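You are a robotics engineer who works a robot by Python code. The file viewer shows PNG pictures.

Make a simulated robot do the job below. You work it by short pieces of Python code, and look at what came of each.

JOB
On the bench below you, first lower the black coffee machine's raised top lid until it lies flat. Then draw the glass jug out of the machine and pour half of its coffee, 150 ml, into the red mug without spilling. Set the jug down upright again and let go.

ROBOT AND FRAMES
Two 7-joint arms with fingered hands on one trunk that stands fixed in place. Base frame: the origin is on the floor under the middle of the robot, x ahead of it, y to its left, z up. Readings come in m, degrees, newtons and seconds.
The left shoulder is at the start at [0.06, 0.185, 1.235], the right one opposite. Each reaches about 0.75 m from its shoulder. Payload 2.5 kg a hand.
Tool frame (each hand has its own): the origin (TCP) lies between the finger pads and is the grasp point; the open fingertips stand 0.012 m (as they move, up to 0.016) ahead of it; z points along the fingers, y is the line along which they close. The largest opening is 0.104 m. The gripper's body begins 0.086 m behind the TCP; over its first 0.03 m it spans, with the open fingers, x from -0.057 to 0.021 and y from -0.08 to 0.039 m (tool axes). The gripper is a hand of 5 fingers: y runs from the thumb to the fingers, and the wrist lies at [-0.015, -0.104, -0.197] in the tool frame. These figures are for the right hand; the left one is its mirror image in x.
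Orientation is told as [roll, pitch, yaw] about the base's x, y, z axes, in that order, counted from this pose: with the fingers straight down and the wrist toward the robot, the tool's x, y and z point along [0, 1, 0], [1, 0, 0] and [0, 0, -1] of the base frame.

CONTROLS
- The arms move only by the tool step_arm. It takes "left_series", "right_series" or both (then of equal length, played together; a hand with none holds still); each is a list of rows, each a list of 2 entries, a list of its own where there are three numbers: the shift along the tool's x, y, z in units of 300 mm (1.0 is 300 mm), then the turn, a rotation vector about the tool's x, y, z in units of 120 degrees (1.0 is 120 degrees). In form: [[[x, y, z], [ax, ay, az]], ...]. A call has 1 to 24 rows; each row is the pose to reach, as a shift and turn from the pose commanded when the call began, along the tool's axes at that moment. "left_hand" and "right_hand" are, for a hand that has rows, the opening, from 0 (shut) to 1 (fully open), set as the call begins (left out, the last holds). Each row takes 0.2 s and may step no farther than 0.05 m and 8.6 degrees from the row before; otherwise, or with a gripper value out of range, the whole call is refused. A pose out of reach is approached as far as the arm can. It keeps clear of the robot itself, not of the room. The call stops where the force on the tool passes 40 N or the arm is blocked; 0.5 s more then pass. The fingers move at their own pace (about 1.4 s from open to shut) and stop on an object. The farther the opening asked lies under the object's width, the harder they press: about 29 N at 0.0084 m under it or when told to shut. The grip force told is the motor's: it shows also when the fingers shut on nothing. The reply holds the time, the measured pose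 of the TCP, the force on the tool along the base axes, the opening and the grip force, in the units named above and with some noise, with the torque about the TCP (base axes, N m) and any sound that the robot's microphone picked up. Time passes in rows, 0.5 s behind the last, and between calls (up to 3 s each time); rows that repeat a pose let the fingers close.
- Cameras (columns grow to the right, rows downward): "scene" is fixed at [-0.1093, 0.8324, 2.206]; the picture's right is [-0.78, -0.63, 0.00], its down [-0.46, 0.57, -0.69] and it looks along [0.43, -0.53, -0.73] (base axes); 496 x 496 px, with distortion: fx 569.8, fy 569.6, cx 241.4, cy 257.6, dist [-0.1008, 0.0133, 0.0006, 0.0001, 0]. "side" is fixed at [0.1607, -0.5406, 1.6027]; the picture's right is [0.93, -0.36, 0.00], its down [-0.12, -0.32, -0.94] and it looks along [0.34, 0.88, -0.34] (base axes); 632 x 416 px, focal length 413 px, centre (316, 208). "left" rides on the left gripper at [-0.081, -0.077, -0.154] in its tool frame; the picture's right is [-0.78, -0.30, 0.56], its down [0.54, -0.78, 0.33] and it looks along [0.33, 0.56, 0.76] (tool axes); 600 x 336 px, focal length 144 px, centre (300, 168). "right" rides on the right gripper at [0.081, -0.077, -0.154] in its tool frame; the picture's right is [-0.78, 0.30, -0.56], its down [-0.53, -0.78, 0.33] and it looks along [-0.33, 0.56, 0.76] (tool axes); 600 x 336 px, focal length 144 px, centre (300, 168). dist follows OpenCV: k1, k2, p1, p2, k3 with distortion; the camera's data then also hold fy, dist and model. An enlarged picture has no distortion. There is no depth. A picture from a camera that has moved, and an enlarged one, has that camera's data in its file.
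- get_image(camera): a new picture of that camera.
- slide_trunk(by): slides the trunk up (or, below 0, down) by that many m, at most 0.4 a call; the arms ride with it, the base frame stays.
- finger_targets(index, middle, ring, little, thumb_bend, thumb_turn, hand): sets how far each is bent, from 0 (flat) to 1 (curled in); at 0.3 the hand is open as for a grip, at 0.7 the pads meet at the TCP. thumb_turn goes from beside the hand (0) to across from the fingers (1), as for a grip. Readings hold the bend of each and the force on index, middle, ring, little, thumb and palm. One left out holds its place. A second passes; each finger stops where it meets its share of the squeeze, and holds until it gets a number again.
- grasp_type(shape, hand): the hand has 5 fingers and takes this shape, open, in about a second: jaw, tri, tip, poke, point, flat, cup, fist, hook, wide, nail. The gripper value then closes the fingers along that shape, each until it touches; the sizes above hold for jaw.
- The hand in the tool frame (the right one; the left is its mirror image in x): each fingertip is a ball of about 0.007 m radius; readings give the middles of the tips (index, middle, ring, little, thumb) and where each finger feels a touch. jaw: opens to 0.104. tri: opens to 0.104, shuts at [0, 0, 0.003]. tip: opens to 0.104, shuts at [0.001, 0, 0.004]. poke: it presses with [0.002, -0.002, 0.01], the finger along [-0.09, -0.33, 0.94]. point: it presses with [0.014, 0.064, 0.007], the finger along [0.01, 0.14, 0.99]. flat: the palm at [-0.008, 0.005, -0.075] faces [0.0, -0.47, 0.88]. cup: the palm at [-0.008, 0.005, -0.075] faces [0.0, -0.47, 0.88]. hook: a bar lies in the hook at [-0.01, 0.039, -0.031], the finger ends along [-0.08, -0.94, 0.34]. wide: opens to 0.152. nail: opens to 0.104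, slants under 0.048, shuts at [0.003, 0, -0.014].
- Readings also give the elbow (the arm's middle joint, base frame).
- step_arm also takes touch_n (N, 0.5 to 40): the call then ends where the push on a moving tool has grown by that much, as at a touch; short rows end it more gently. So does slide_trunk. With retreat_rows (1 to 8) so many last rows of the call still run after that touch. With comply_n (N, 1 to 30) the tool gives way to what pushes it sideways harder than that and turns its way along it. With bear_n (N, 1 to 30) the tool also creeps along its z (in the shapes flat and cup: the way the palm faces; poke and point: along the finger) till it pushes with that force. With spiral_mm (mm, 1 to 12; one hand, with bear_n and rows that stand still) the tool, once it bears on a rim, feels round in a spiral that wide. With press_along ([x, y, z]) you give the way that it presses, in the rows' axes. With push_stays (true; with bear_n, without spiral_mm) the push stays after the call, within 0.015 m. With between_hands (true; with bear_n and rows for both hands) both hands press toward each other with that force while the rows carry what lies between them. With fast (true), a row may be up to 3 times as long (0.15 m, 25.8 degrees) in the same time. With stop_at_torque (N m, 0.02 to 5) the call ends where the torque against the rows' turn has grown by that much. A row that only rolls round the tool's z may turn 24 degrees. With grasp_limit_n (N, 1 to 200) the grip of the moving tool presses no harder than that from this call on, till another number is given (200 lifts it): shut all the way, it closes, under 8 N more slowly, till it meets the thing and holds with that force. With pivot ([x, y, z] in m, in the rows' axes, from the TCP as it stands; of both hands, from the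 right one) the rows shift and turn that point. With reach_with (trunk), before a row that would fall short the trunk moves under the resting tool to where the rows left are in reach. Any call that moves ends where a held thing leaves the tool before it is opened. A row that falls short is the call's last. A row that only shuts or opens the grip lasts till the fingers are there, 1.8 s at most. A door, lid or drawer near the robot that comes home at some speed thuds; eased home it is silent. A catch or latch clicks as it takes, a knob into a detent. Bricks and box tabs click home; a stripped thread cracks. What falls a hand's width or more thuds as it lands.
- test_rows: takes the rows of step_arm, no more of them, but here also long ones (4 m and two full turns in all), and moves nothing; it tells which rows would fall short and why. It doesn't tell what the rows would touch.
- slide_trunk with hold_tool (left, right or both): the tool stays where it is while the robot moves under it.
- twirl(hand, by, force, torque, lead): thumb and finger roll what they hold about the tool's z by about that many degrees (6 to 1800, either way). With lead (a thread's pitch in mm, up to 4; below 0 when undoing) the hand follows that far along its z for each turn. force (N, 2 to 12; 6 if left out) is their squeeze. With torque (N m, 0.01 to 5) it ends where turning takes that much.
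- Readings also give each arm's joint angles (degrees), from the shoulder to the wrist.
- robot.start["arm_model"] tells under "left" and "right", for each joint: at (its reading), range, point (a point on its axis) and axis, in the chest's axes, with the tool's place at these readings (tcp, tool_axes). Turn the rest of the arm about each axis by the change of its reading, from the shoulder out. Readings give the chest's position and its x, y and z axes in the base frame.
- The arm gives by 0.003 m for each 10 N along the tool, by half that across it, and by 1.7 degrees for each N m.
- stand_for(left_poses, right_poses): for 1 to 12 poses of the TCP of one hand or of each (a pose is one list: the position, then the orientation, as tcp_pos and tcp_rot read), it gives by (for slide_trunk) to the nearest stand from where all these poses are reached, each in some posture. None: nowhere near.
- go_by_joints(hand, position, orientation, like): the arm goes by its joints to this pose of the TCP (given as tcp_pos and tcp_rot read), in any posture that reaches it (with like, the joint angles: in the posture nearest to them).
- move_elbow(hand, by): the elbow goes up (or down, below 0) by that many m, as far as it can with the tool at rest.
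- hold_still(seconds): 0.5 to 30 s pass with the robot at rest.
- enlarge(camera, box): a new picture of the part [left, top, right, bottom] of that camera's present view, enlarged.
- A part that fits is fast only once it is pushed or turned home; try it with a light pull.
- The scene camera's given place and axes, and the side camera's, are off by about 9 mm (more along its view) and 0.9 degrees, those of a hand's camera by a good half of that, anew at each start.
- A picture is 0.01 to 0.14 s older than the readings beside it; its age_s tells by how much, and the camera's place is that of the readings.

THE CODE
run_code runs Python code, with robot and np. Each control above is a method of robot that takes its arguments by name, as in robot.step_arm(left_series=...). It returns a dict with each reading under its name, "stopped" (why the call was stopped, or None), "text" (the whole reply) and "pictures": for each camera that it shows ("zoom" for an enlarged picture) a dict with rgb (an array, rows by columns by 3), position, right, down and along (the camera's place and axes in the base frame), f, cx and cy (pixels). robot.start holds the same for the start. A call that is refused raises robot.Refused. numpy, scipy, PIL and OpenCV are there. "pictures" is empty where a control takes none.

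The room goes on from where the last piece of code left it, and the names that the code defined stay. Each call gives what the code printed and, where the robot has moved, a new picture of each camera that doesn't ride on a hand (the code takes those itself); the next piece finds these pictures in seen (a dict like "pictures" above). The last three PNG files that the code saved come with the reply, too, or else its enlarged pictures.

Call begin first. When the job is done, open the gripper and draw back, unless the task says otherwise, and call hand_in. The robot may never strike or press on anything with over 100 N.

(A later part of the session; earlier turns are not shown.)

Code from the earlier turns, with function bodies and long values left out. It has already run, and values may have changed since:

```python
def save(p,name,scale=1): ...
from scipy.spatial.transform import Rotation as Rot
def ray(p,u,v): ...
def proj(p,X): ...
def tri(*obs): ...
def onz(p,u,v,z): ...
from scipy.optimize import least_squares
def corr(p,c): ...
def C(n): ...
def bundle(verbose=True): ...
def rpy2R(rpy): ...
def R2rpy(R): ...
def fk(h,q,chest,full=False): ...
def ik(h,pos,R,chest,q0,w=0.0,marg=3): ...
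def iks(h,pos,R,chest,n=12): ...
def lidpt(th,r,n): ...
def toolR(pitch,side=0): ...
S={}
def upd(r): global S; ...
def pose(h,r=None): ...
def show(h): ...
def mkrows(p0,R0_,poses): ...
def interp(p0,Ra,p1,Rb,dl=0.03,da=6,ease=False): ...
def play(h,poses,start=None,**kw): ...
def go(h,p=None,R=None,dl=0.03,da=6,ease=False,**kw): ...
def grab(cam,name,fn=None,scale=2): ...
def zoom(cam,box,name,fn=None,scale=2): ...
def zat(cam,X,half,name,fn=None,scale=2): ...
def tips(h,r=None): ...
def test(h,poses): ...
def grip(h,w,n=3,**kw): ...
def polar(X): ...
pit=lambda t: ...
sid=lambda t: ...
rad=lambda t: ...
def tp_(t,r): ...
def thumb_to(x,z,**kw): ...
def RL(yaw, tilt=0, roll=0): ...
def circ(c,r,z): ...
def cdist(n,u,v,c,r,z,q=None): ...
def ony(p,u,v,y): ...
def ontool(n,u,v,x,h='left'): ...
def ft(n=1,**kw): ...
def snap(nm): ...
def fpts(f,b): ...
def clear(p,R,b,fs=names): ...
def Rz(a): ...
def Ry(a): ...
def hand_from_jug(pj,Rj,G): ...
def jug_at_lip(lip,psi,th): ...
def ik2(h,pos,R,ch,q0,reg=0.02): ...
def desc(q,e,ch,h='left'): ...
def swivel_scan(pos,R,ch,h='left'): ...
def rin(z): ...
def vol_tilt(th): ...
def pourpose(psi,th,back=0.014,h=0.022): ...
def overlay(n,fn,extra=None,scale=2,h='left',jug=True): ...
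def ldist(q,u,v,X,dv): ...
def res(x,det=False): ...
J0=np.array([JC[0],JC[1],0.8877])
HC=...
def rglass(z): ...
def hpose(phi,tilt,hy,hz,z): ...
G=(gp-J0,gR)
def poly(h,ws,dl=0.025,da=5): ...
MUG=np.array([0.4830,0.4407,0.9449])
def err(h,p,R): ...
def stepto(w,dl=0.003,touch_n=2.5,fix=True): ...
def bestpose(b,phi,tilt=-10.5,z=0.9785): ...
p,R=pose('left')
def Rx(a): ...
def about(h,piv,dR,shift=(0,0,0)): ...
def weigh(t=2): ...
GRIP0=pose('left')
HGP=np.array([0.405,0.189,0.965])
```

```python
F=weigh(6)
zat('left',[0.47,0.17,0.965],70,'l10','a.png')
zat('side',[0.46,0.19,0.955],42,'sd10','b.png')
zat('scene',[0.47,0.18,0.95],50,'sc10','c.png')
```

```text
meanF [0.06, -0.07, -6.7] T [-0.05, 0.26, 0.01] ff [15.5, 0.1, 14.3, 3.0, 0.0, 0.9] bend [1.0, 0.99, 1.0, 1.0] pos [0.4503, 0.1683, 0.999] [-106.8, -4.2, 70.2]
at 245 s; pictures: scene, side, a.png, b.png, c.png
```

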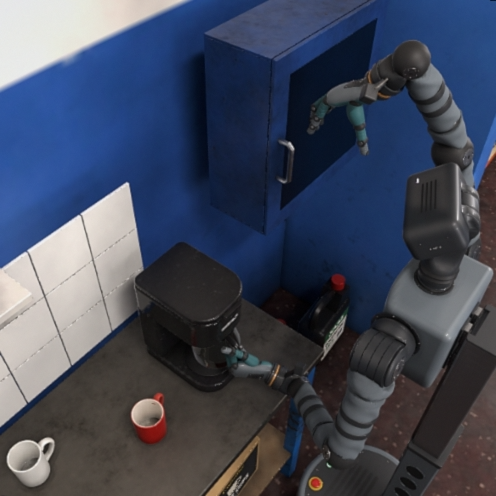

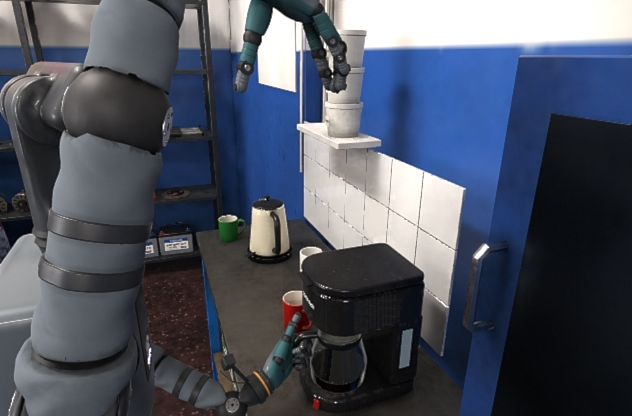

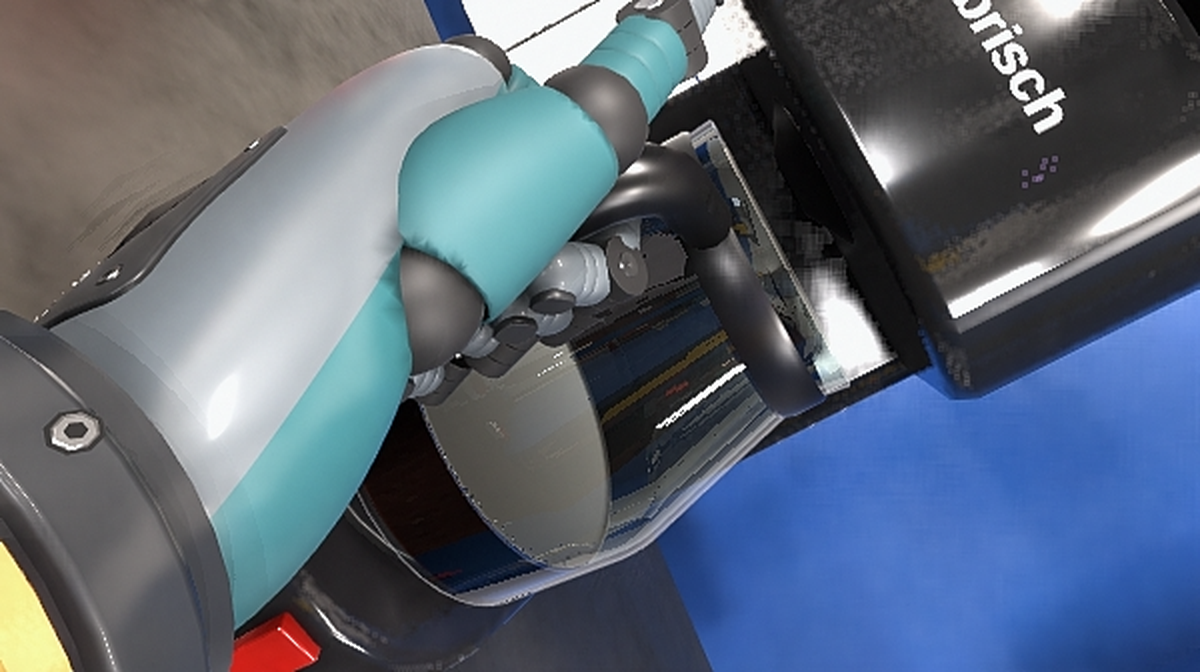

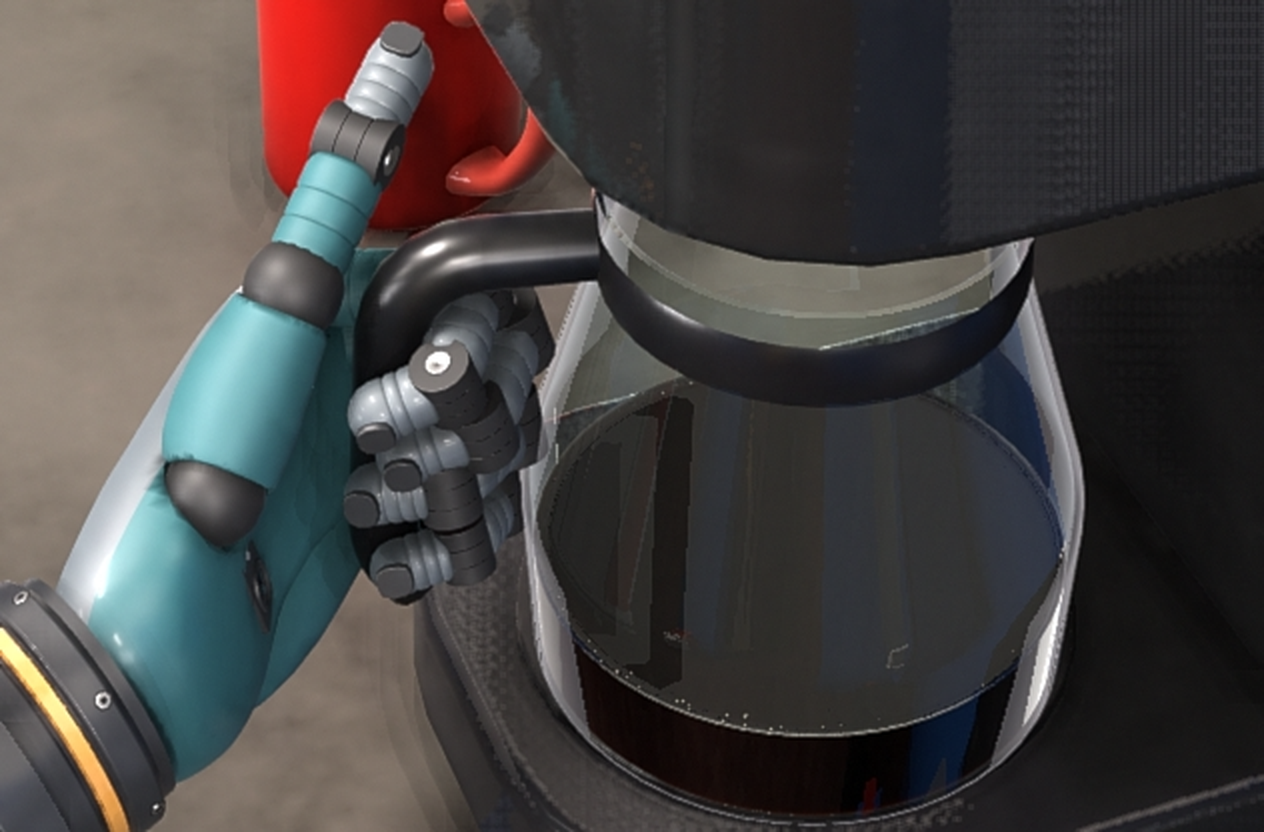

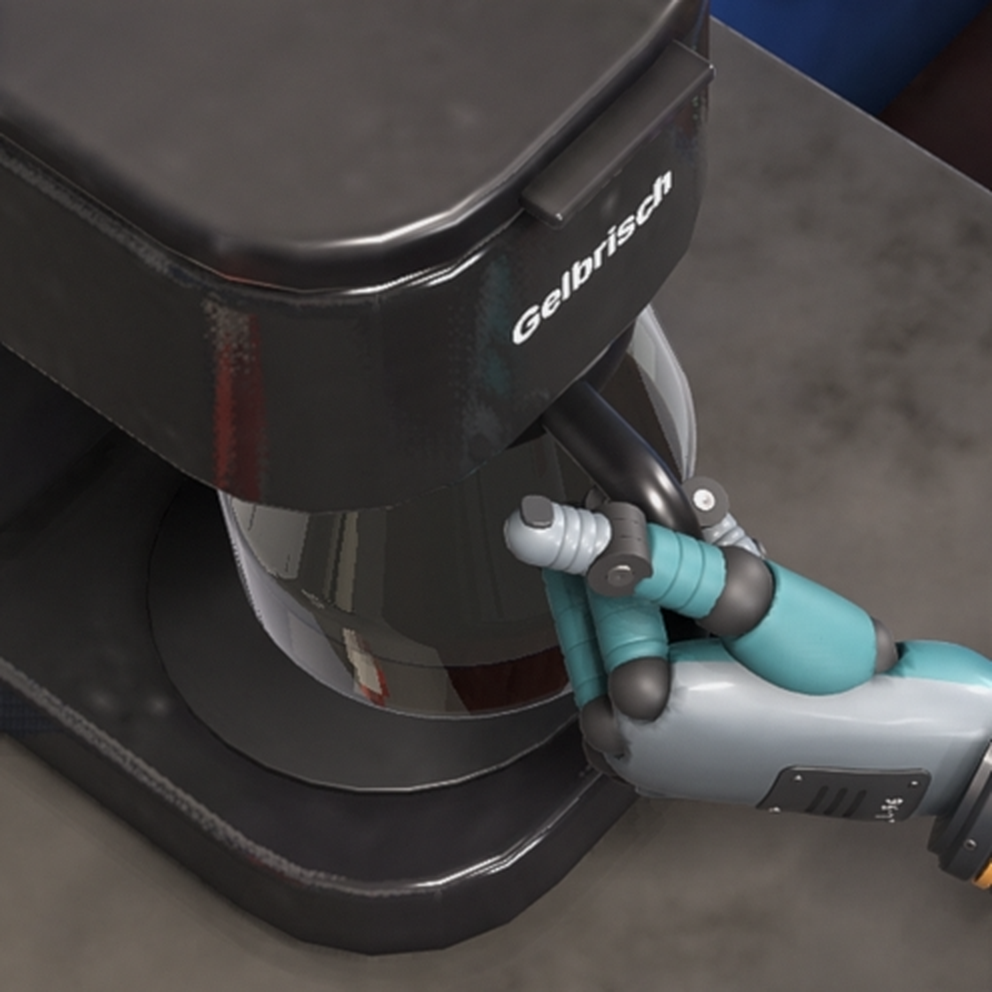

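```python
JM={'rim':(0.0513,0.134),'bandb':(0.0503,0.1115),'kink':(0.0656,0.049),'bot':(0.0616,0.0053)}
HJ=HC-J0
def jc3(pj,Rj,r,z): return pj+circ([0,0],r,z)@Rj.T
def pdist(q,u,v,X):
    uv=proj(q,X);a=uv[:-1];b=uv[1:];x=np.array([u,v]);t=np.clip(((x-a)*(b-a)).sum(1)/(((b-a)**2).sum(1)+1e-12),0,1)
    dd=np.linalg.norm(a+(b-a)*t[:,None]-x,axis=1);i=dd.argmin()
    return dd[i]*((X[i]-q['position'])@q['along'])/q['f']*1000
def fitjug(obs,pj,Rj,scale=2):
    Q={n:C(n) for k in obs for n,_,_ in obs[k]}
    def f(x):
        p=pj+x[:3];R=Rot.from_rotvec(x[3:]).as_matrix()@Rj
        return [pdist(Q[n],u/scale,v/scale,(p+HJ@R.T) if k=='h' else jc3(p,R,*JM[k])) for k in obs for n,u,v in obs[k]]+list(x[3:]*1.0)
    s=least_squares(f,np.full(6,1e-3),diff_step=None,x_scale=[.001]*3+[.01]*3,loss='soft_l1');print('res',s.fun[:-3].round(1))
    p=pj+s.x[:3];R=Rot.from_rotvec(s.x[3:]).as_matrix()@Rj
    print('jug',p,'yaw,pitch,roll',Rot.from_matrix(R).as_euler('ZYX',degrees=True).round(1));return p,R
def jover(n,fn,pj,Rj,more=None):
    def ex(ball,line):
        for k in JM: line(jc3(pj,Rj,*JM[k]),(255,0,255))
        line(pj+HJ@Rj.T,(0,255,0))
        if more: more(ball,line)
    overlay(n,fn,ex,jug=False)
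obs={'rim':[('l10',712,121),('l10',850,385),('sd10',850,317),('sd10',700,290),('sd10',990,285)],'bandb':[('l10',783,415),('sd10',820,406),('sd10',680,378),('sd10',960,375)],
'kink':[('l10',645,548),('sd10',1084,490),('sc10',695,440)],'bot':[('l10',485,605),('l10',420,575),('l10',350,510),('sd10',820,825),('sd10',640,778),('sd10',980,780),('sc10',470,717),('sc10',340,693)],
'h':[('sd10',590,246),('sd10',480,248),('sc10',570,402),('sc10',640,470),('l10',705,215),('sd10',383,340)]}
pj,Rj=fitjug(obs,J0+[-0.005,-0.02,0.005],Rz(-12))
print('lowest base',jc3(pj,Rj,0.0616,0.002)[:,2].min(),'highest rim',jc3(pj,Rj,*JM['rim'])[:,2].max(),jc3(pj,Rj,*JM['rim'])[:,2].min())
def setG(pj,Rj,st=None):
    global G
    p,R=pose('left',st);G=(Rj.T@(p-pj),Rj.T@R);print('G',G[0],'tool z in jug',G[1][:,2],'x',G[1][:,0])
def jugpose(st=None):
    p,R=pose('left',st);Rj=R@G[1].T;return p-Rj@G[0],Rj
setG(pj,Rj)
jover('l10','a.png',pj,Rj);jover('sd10','b.png',pj,Rj)
```

```text
res [1.1 0.  0.7 0.6 0.8 0.8 0.7 2.3 0.1 0.7 0.7 0.1 1.8 2.1 2.5 0.2 0.3 0.8 0.1 0.3 0.6 0.8 0.2 0.6 0.9 2.6]
jug [0.4931 0.1711 0.8937] yaw,pitch,roll [-12.1   1.    0.7]
lowest base 0.8943342618483641 highest rim 1.02874106098659 1.0265258745708319
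G [-0.0431 -0.0105  0.1047] tool z in jug [ 0.9407 -0.145   0.3067] x [ 0.3126  0.0191 -0.9497]
at 245 s; pictures: a.png, b.png
```

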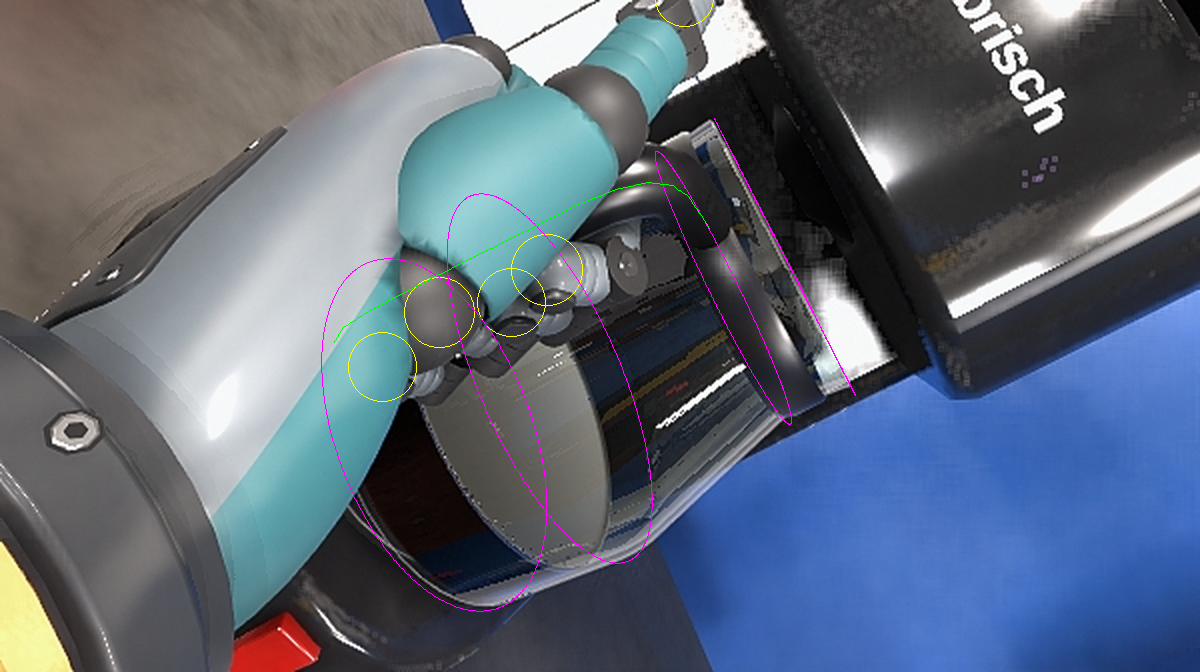

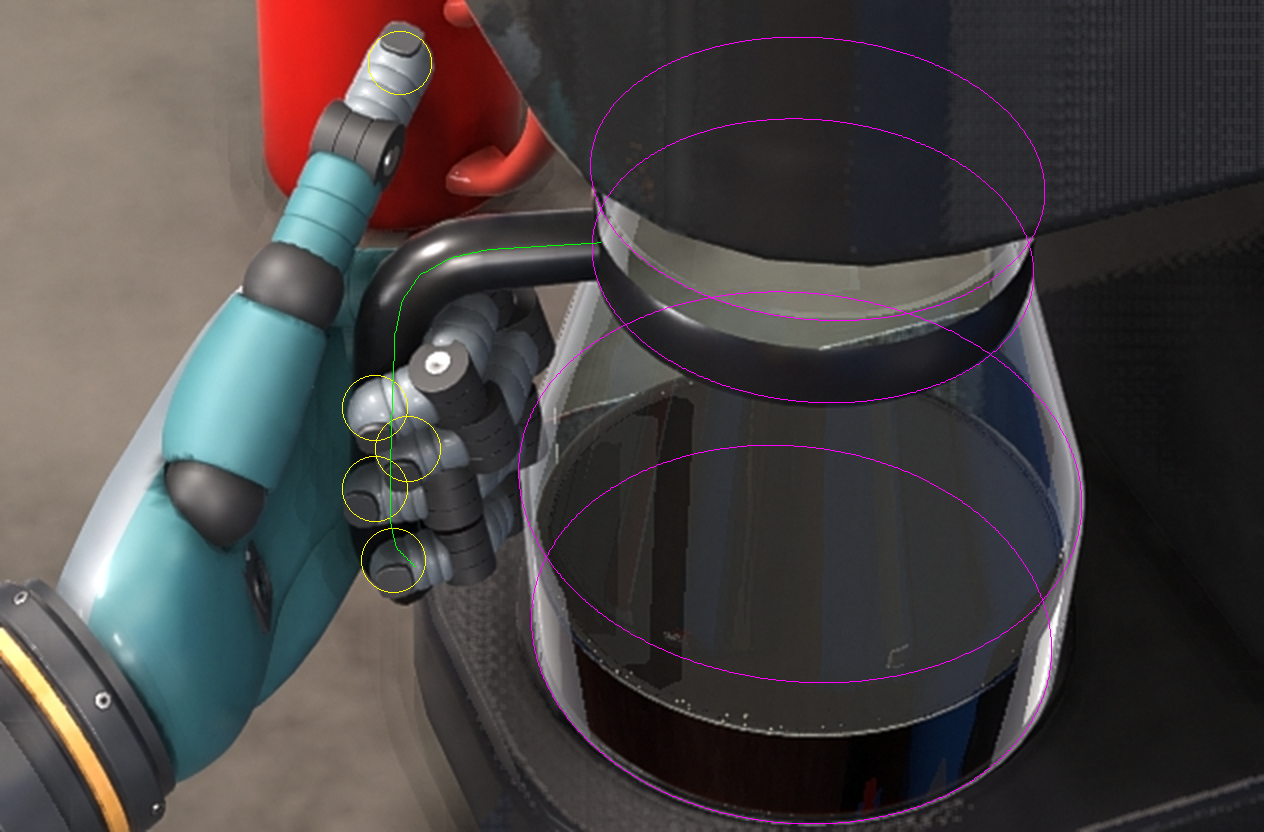

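```python
out1=hand_from_jug(np.array([0.455,0.215,0.894]),Rz(-12),G);out2=hand_from_jug(np.array([0.385,0.325,0.895]),Rz(-14),G)
for psi in (10,15,20,25,30):
    path=[out1,out2,hand_from_jug(np.array([0.40,0.37,0.98]),Rz(psi/2-7),G)]
    path+=[hand_from_jug(*pourpose(psi,th,b,h),G) for th,b,h in ((15,0.014,0.16),(30,0.014,0.12),(45,0.014,0.08),(60,0.014,0.04),(72,0.014,0.025),(79,0.014,0.02),(90,0.014,0.02))]
    p0,Ra=pose('left');r=robot.test_rows(left_series=mkrows(p0,Ra,path));print(psi,r['text'].split('\n')[0])
r=go('left',*out1,dl=0.005,ease=True,touch_n=4);F=weigh(1);print(jugpose()[0])
zat('left',jugpose()[0]+[-0.02,0,0.07],70,'l11');jover('l11','a.png',*jugpose())
zat('side',jugpose()[0]+[-0.02,0,0.07],45,'sd11');jover('sd11','b.png',*jugpose())
```

```text
10 left hand would fall short: row 7, 8, 9, 10 (row 7: joint 5 at its end (1 is at the shoulder); short by 0.024 m and 16.0 degrees; another posture of the arm reaches the last pose; with reach_with the robot looks for a place from which the rows are in reach)
15 every row is in reach
20 every row is in reach
25 every row is in reach
30 every row is in reach
meanF [0.08, 0.02, -6.67] T [0.01, 0.23, -0.01] ff [15.8, 0.1, 14.2, 3.7, 0.1, 1.2] bend [1.0, 0.99, 1.0, 1.0] pos [0.4095, 0.2129, 0.9982] [-108.1, -3.9, 70.2]
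[0.4544 0.2144 0.8937]
at 251 s; pictures: scene, side, a.png, b.png
```

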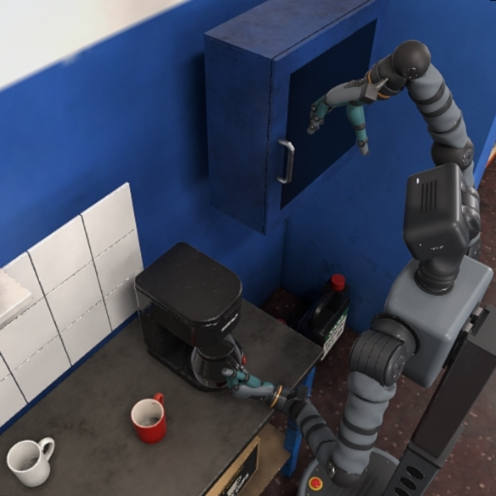

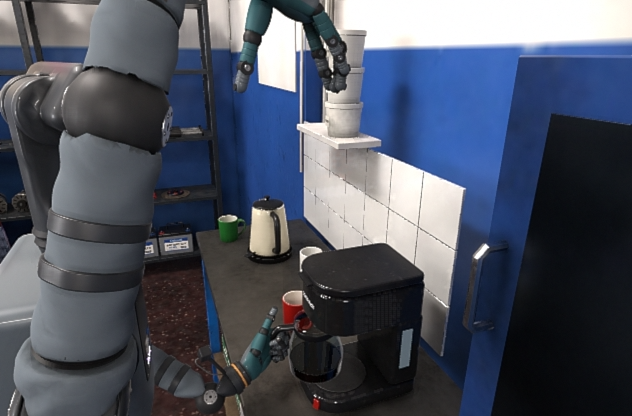

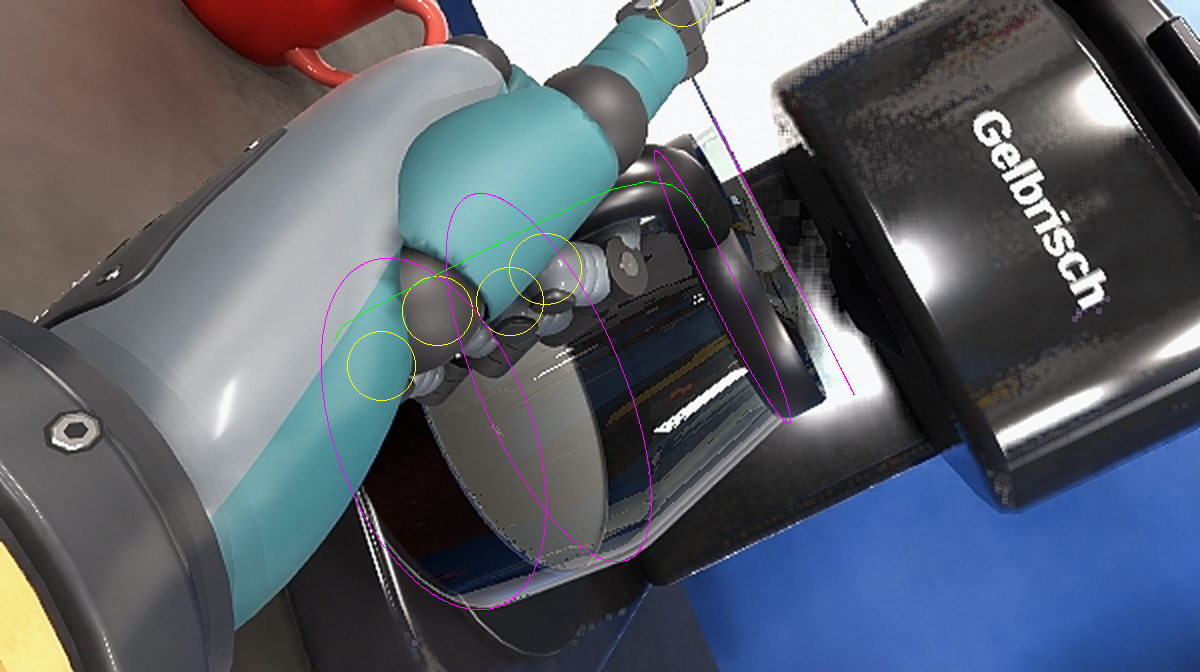

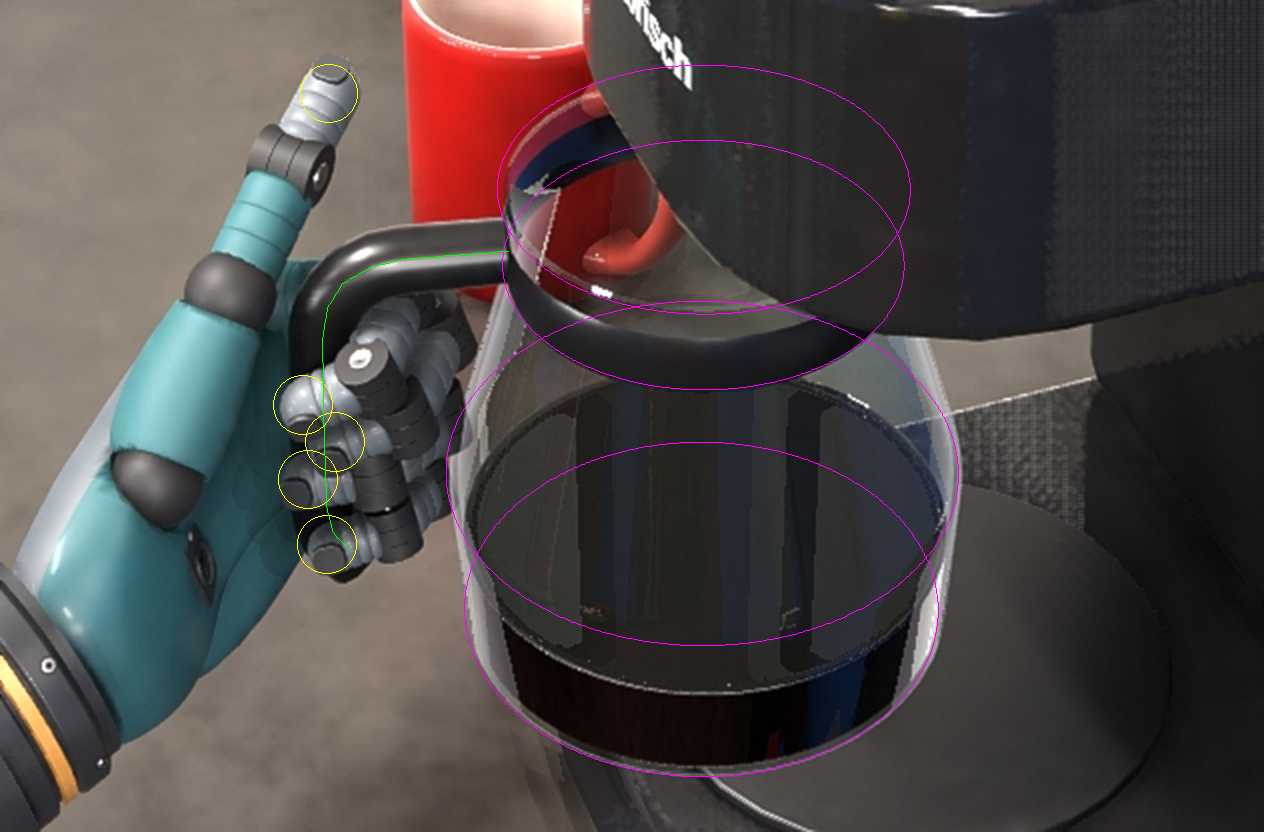

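```python
r=go('left',*out2,dl=0.009,ease=True);print(jugpose()[0]);show('left')
W0=np.mean([weigh(30)[2] for _ in range(3)]);print('W0',W0)
zat('left',jugpose()[0]+[-0.02,0,0.07],70,'l12','a.png')
zat('side',jugpose()[0]+[-0.02,0,0.07],45,'sd12','b.png')
zat('scene',jugpose()[0]+[0,0,0.07],50,'sc12','c.png')
```

```text
[0.384  0.3226 0.8947]
left pos [0.3397, 0.3229, 0.9995] rot [-107.9, -3.5, 68.7] F [-0.6, -0.7, -8.1] T [-0.01, 0.22, 0.0] w 0.0618 ff [16.0, 0.0, 13.8, 4.7, 0.0, 1.3] q [-28.8, 46.2, -28.6, 92.2, 73.3, 74.4, 65.6] elb [-0.0179, 0.3715, 1.1114]
meanF [0.01, -0.01, -6.69] T [0.0, 0.2, 0.01] ff [16.1, 0.0, 13.7, 4.9, 0.0, 1.3] bend [1.0, 0.99, 1.0, 1.0] pos [0.3399, 0.323, 0.9996] [-107.9, -3.5, 68.7]
meanF [0.03, -0.01, -6.71] T [-0.01, 0.27, -0.01] ff [15.8, 0.0, 13.5, 5.2, 0.0, 1.3] bend [1.0, 0.99, 1.0, 1.0] pos [0.3399, 0.323, 0.9996] [-107.9, -3.5, 68.7]
meanF [-0.03, -0.03, -6.7] T [0.01, 0.23, 0.05] ff [15.9, 0.0, 13.6, 5.3, 0.0, 1.4] bend [1.0, 0.99, 1.0, 1.0] pos [0.3399, 0.323, 0.9996] [-107.9, -3.5, 68.7]
W0 -6.7
at 346 s; pictures: scene, side, a.png, b.png, c.png
```

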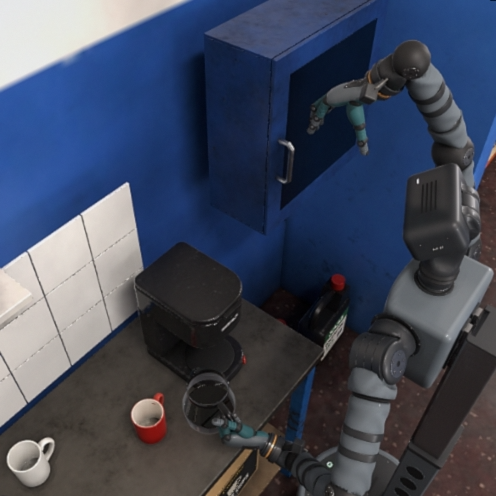

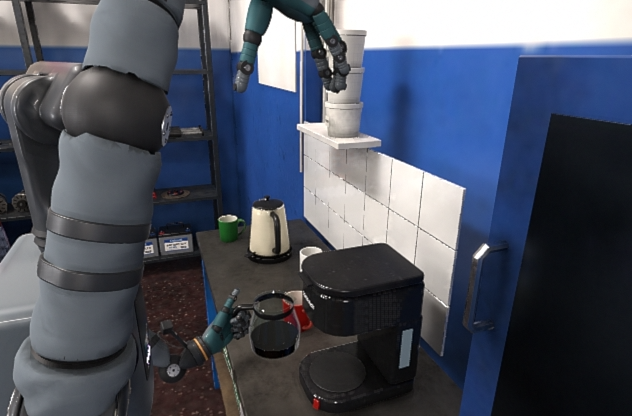

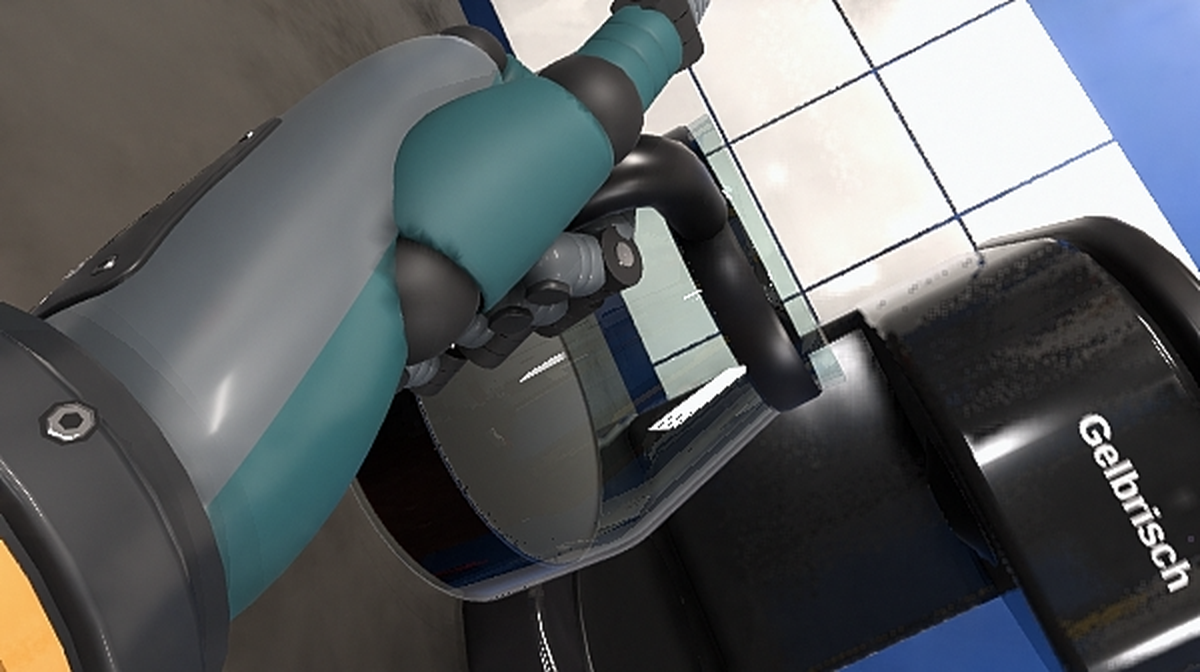

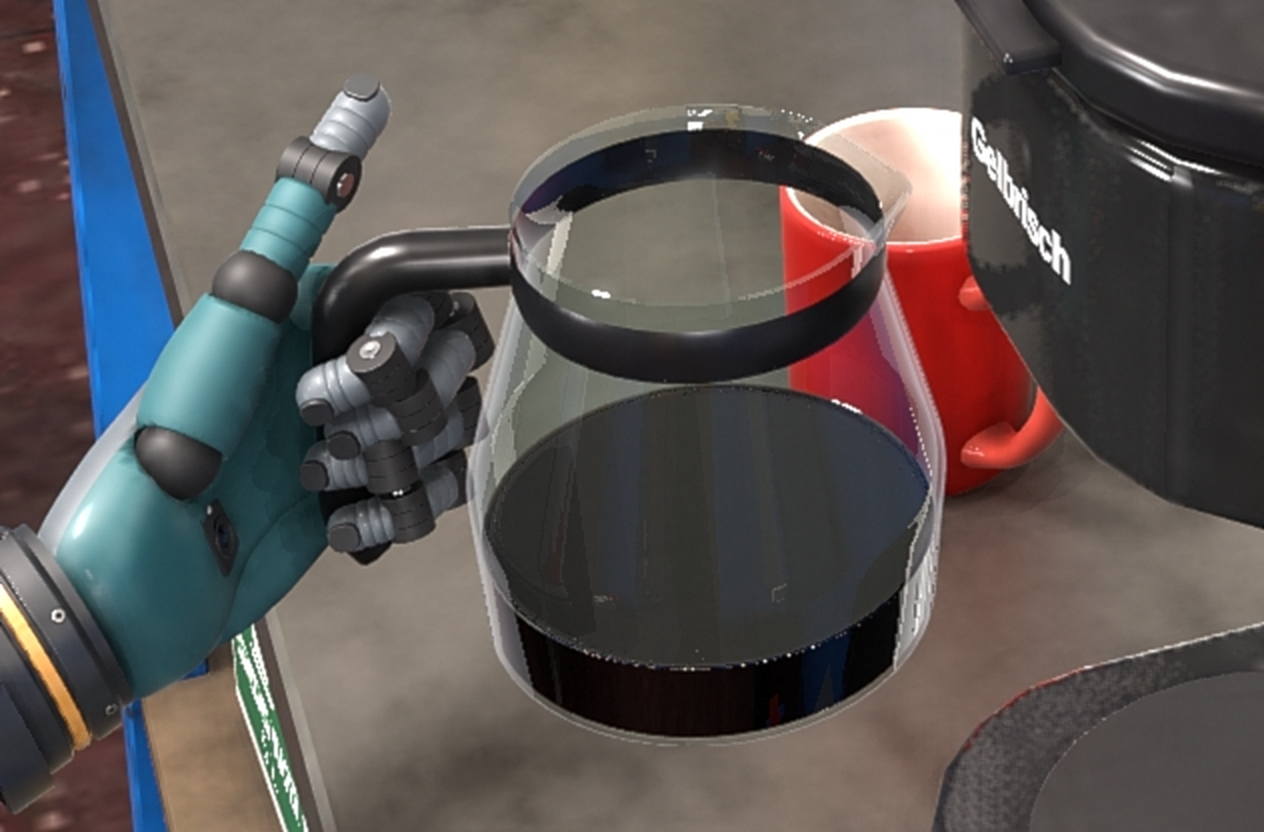

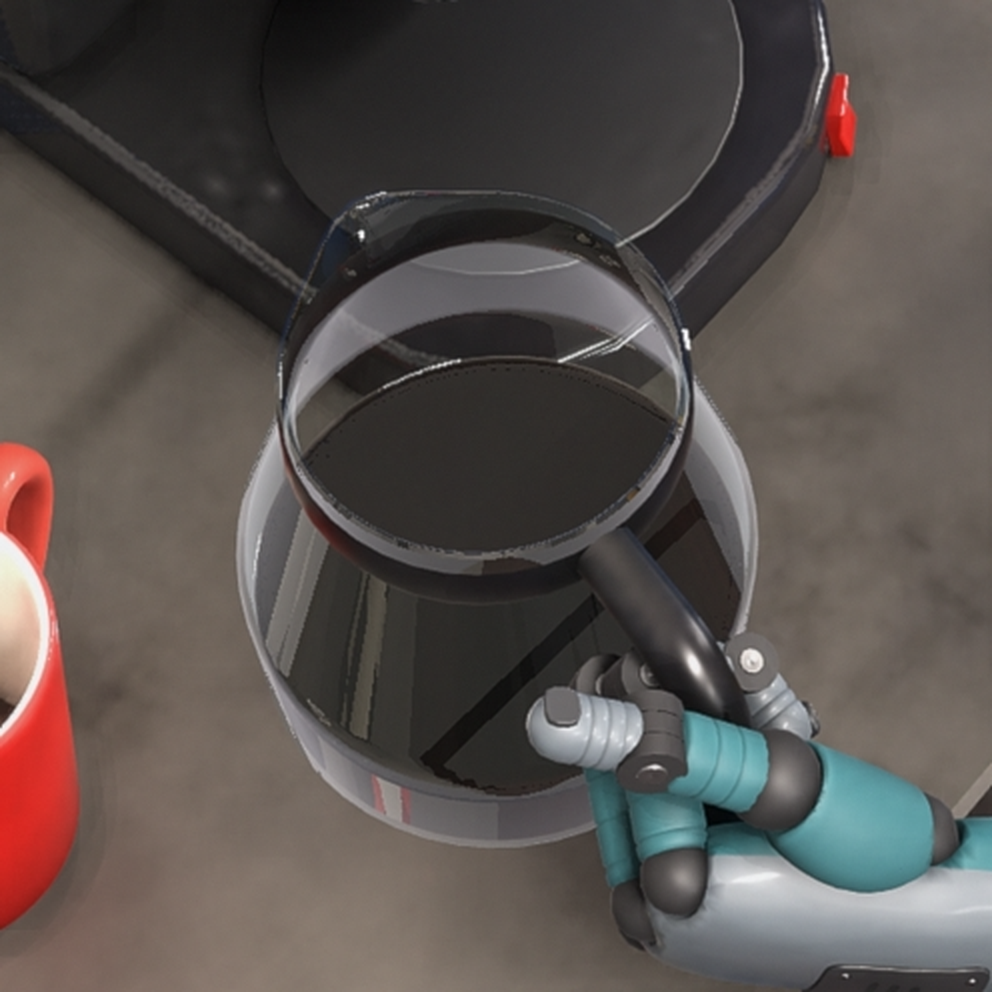

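```python
obs={'rim':[('l12',706,115),('l12',845,378),('sd12',511,205),('sd12',700,105),('sd12',690,307),('sd12',580,130),('sc12',480,558),('sc12',277,390),('sc12',692,370),('sc12',600,527),('sc12',350,520)],
'bandb':[('l12',779,410),('sd12',690,381),('sd12',560,345),('sd12',830,345),('sc12',490,603)],
'kink':[('l12',640,541),('sd12',469,490),('sd12',945,460),('sc12',237,550),('sc12',758,520)],'bot':[('l12',480,601),('l12',400,556),('l12',352,485),('sd12',700,742),('sd12',540,695),('sd12',860,700),('sc12',500,846),('sc12',370,812)],
'h':[('sd12',505,256),('sd12',410,258),('sc12',605,550),('sc12',670,635),('l12',700,208),('sd12',337,330)]}
pj,Rj=fitjug(obs,*jugpose());setG(pj,Rj)
X,e=tri((C('sd12'),912/2,187/2),(C('sc12'),358/2,203/2));print('spout',X,e,Rj.T@(X-pj))
jover('sc12','a.png',pj,Rj);jover('sd12','b.png',pj,Rj)
```

```text
res [1.8 0.6 1.2 2.3 0.2 1.3 0.3 2.  0.5 1.3 0.3 0.2 0.6 1.  0.4 1.  0.1 0.3 0.4 0.7 0.9 1.4 1.7 1.3 0.9 1.5 0.1 0.1 0.4 0.4 0.5 0.1 0.  0.6 2.5]
jug [0.3862 0.3237 0.8941] yaw,pitch,roll [-15.1  -0.1  -0.4]
G [-0.0443 -0.0135  0.1056] tool z in jug [ 0.9448 -0.1233  0.3035] x [ 0.3094  0.0315 -0.9504]
spout [0.4404 0.3096 1.0275] [0.0009, 0.0009] [ 0.0563 -0.0005  0.1333]
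at 346 s; pictures: a.png, b.png
```

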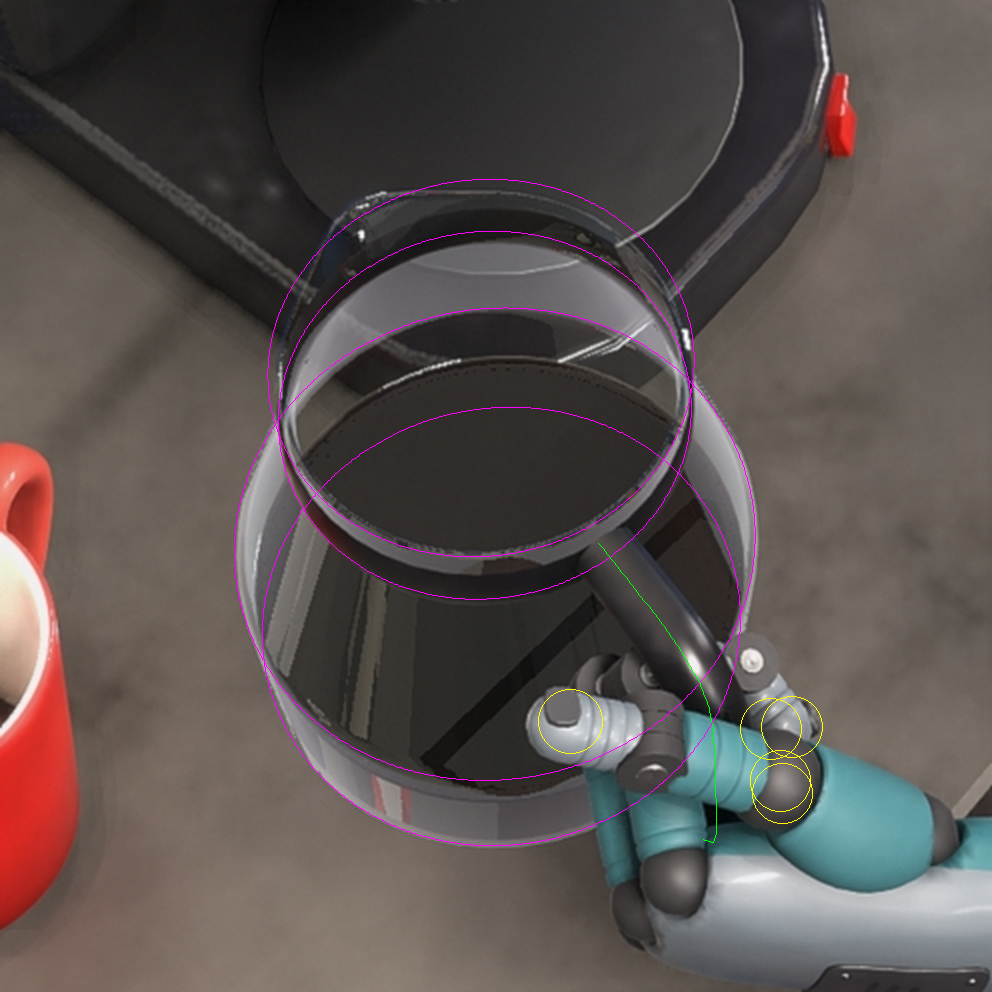

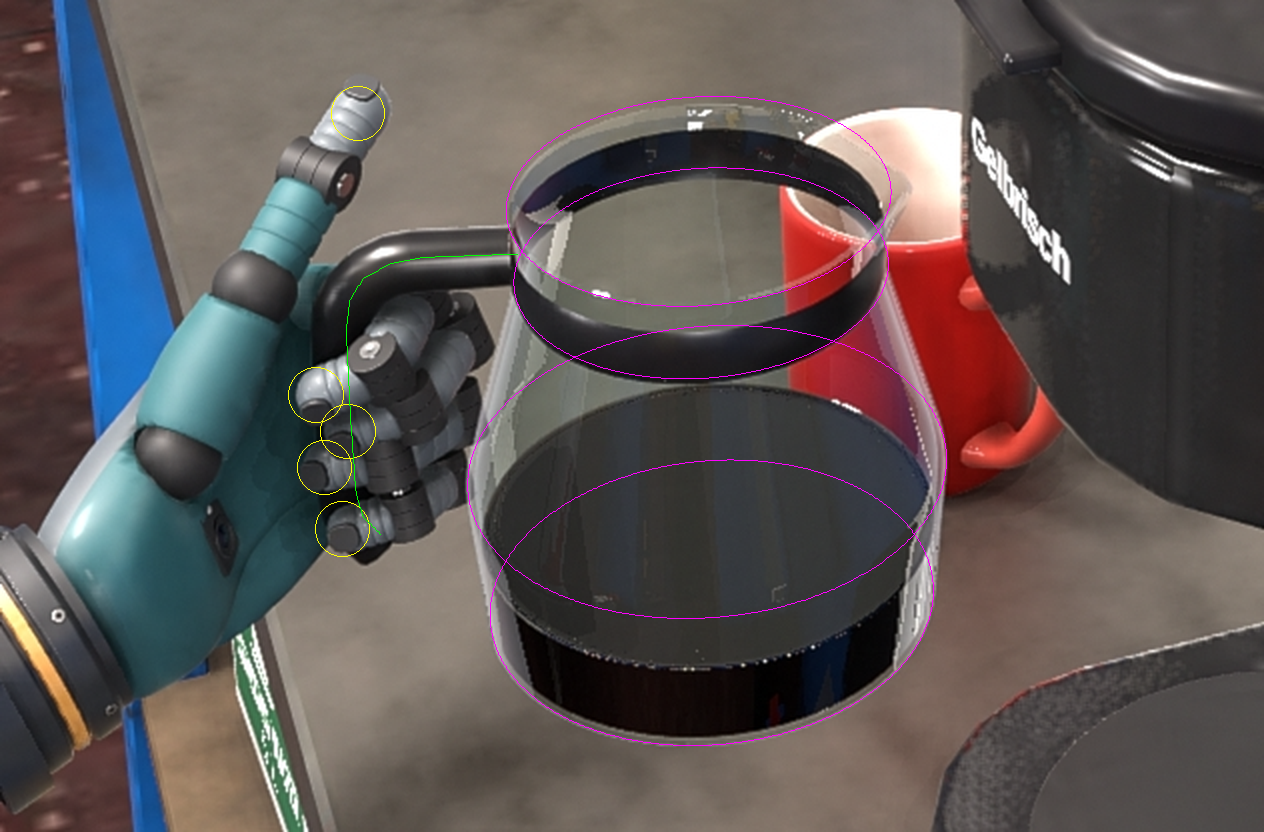

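```python
LIP=np.array([0.0563,0,0.1333]);JM['rim']=(0.049,0.1335)
zs=np.linspace(0,0.133,28);JS=np.vstack([circ([0,0],np.interp(z,[0,0.049,0.111,0.133],[0.062,0.0656,0.051,0.05]),z)[::12] for z in zs]+[LIP[None],circ([0,0],0.03,0)[::40]])
def dmug(X):
    r=np.hypot(X[:,0]-MUG[0],X[:,1]-MUG[1]);d=np.hypot(np.maximum(r-0.040,0),np.maximum(X[:,2]-0.946,0))
    dh=np.linalg.norm(X-np.array([0.493,0.383,0.92]),axis=1)-0.024
    return min(d.min(),dh.min())
def dhead(X):
    X=np.atleast_2d(X);dx=np.maximum(np.maximum(0.468-X[:,0],X[:,0]-0.62),0);dy=np.maximum(np.maximum(0.145-X[:,1],X[:,1]-0.235),0)
    return np.hypot(np.maximum(np.hypot(dx,dy)-0.046,0),np.maximum(np.maximum(1.05-X[:,2],X[:,2]-1.17),0)).min()
PSI=22
def hof(th): return np.interp(th,[0,15,30,45,60,66,90],[0.165,0.15,0.115,0.07,0.03,0.02,0.017])
LIFT=[(np.array([0.385,0.335,0.93]),Rz(-14)),(np.array([0.39,0.35,0.975]),Rz(-5)),(np.array([0.41,0.385,0.975]),Rz(12))]
JP_=LIFT+[pourpose(PSI,th,0.014,hof(th)) for th in (10,20,30,40,50,60,66,72,78,84,90)]
for pj,Rj in JP_:
    X=pj+JS@Rj.T;p,R=hand_from_jug(pj,Rj,G)
    print(pj.round(3),'mug %.3f head %.3f cam %.3f wrist %.3f zmin %.3f'%(dmug(X),dhead(X),dhead(p+R@[-0.081,-0.077,-0.154]),dhead(p+R@[0.015,-0.104,-0.197]),X[:,2].min()))
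r=test('left',[hand_from_jug(*j,G) for j in JP_])
if 'every row' in r['text']:
    play('left',poly('left',[hand_from_jug(*j,G) for j in JP_[:7]],dl=0.01,da=2));show('left');weigh(3)
    zat('left',jugpose()[0]+jugpose()[1]@[0,0,0.08],70,'l13');jover('l13','a.png',*jugpose())
    zat('scene',jugpose()[0]+jugpose()[1]@[0,0,0.08],55,'sc13');jover('sc13','b.png',*jugpose())
```

```text
[0.385 0.335 0.93 ] mug 0.033 head 0.033 cam 0.282 wrist 0.311 zmin 0.930
[0.39  0.35  0.975] mug 0.040 head 0.033 cam 0.267 wrist 0.284 zmin 0.975
[0.41  0.385 0.975] mug 0.029 head 0.054 cam 0.217 wrist 0.230 zmin 0.975
[0.397 0.406 0.978] mug 0.022 head 0.077 cam 0.182 wrist 0.203 zmin 0.968
[0.379 0.399 0.977] mug 0.017 head 0.078 cam 0.172 wrist 0.208 zmin 0.956
[0.363 0.392 0.973] mug 0.027 head 0.080 cam 0.157 wrist 0.203 zmin 0.942
[0.351 0.387 0.964] mug 0.025 head 0.084 cam 0.137 wrist 0.191 zmin 0.924
[0.342 0.384 0.959] mug 0.023 head 0.088 cam 0.116 wrist 0.170 zmin 0.912
[0.337 0.382 0.957] mug 0.014 head 0.092 cam 0.095 wrist 0.143 zmin 0.903
[0.336 0.381 0.962] mug 0.010 head 0.092 cam 0.087 wrist 0.125 zmin 0.905
[0.336 0.381 0.977] mug 0.012 head 0.088 cam 0.089 wrist 0.111 zmin 0.918
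[0.338 0.382 0.991] mug 0.015 head 0.084 cam 0.094 wrist 0.102 zmin 0.930
[0.342 0.384 1.005] mug 0.017 head 0.080 cam 0.102 wrist 0.098 zmin 0.943
[0.346 0.386 1.018] mug 0.016 head 0.077 cam 0.111 wrist 0.100 zmin 0.953
every row is in reach
left fingertips at the last pose, as now bent (base frame): [[0.438, 0.403, 1.122], [0.426, 0.4, 1.114], [0.414, 0.397, 1.121], [0.398, 0.388, 1.117], [0.466, 0.475, 1.112]]
left pos [0.3874, 0.3878, 1.0741] rot [-68.1, 0.8, 104.6] F [1.2, 0.1, -6.5] T [-0.03, -0.05, 0.0] w 0.0618 ff [14.2, 0.1, 12.0, 2.3, 0.0, 1.3] q [-19.7, 41.1, -4.5, 136.3, 145.6, 90.2, -27.8] elb [0.0078, 0.3634, 1.091]
meanF [-0.05, 0.03, -6.63] T [-0.05, -0.05, -0.01] ff [14.3, 0.1, 11.9, 2.5, 0.0, 1.3] bend [1.0, 0.99, 1.0, 1.0] pos [0.3874, 0.3879, 1.074] [-68.2, 0.7, 104.6]
at 358 s; pictures: scene, side, a.png, b.png
```

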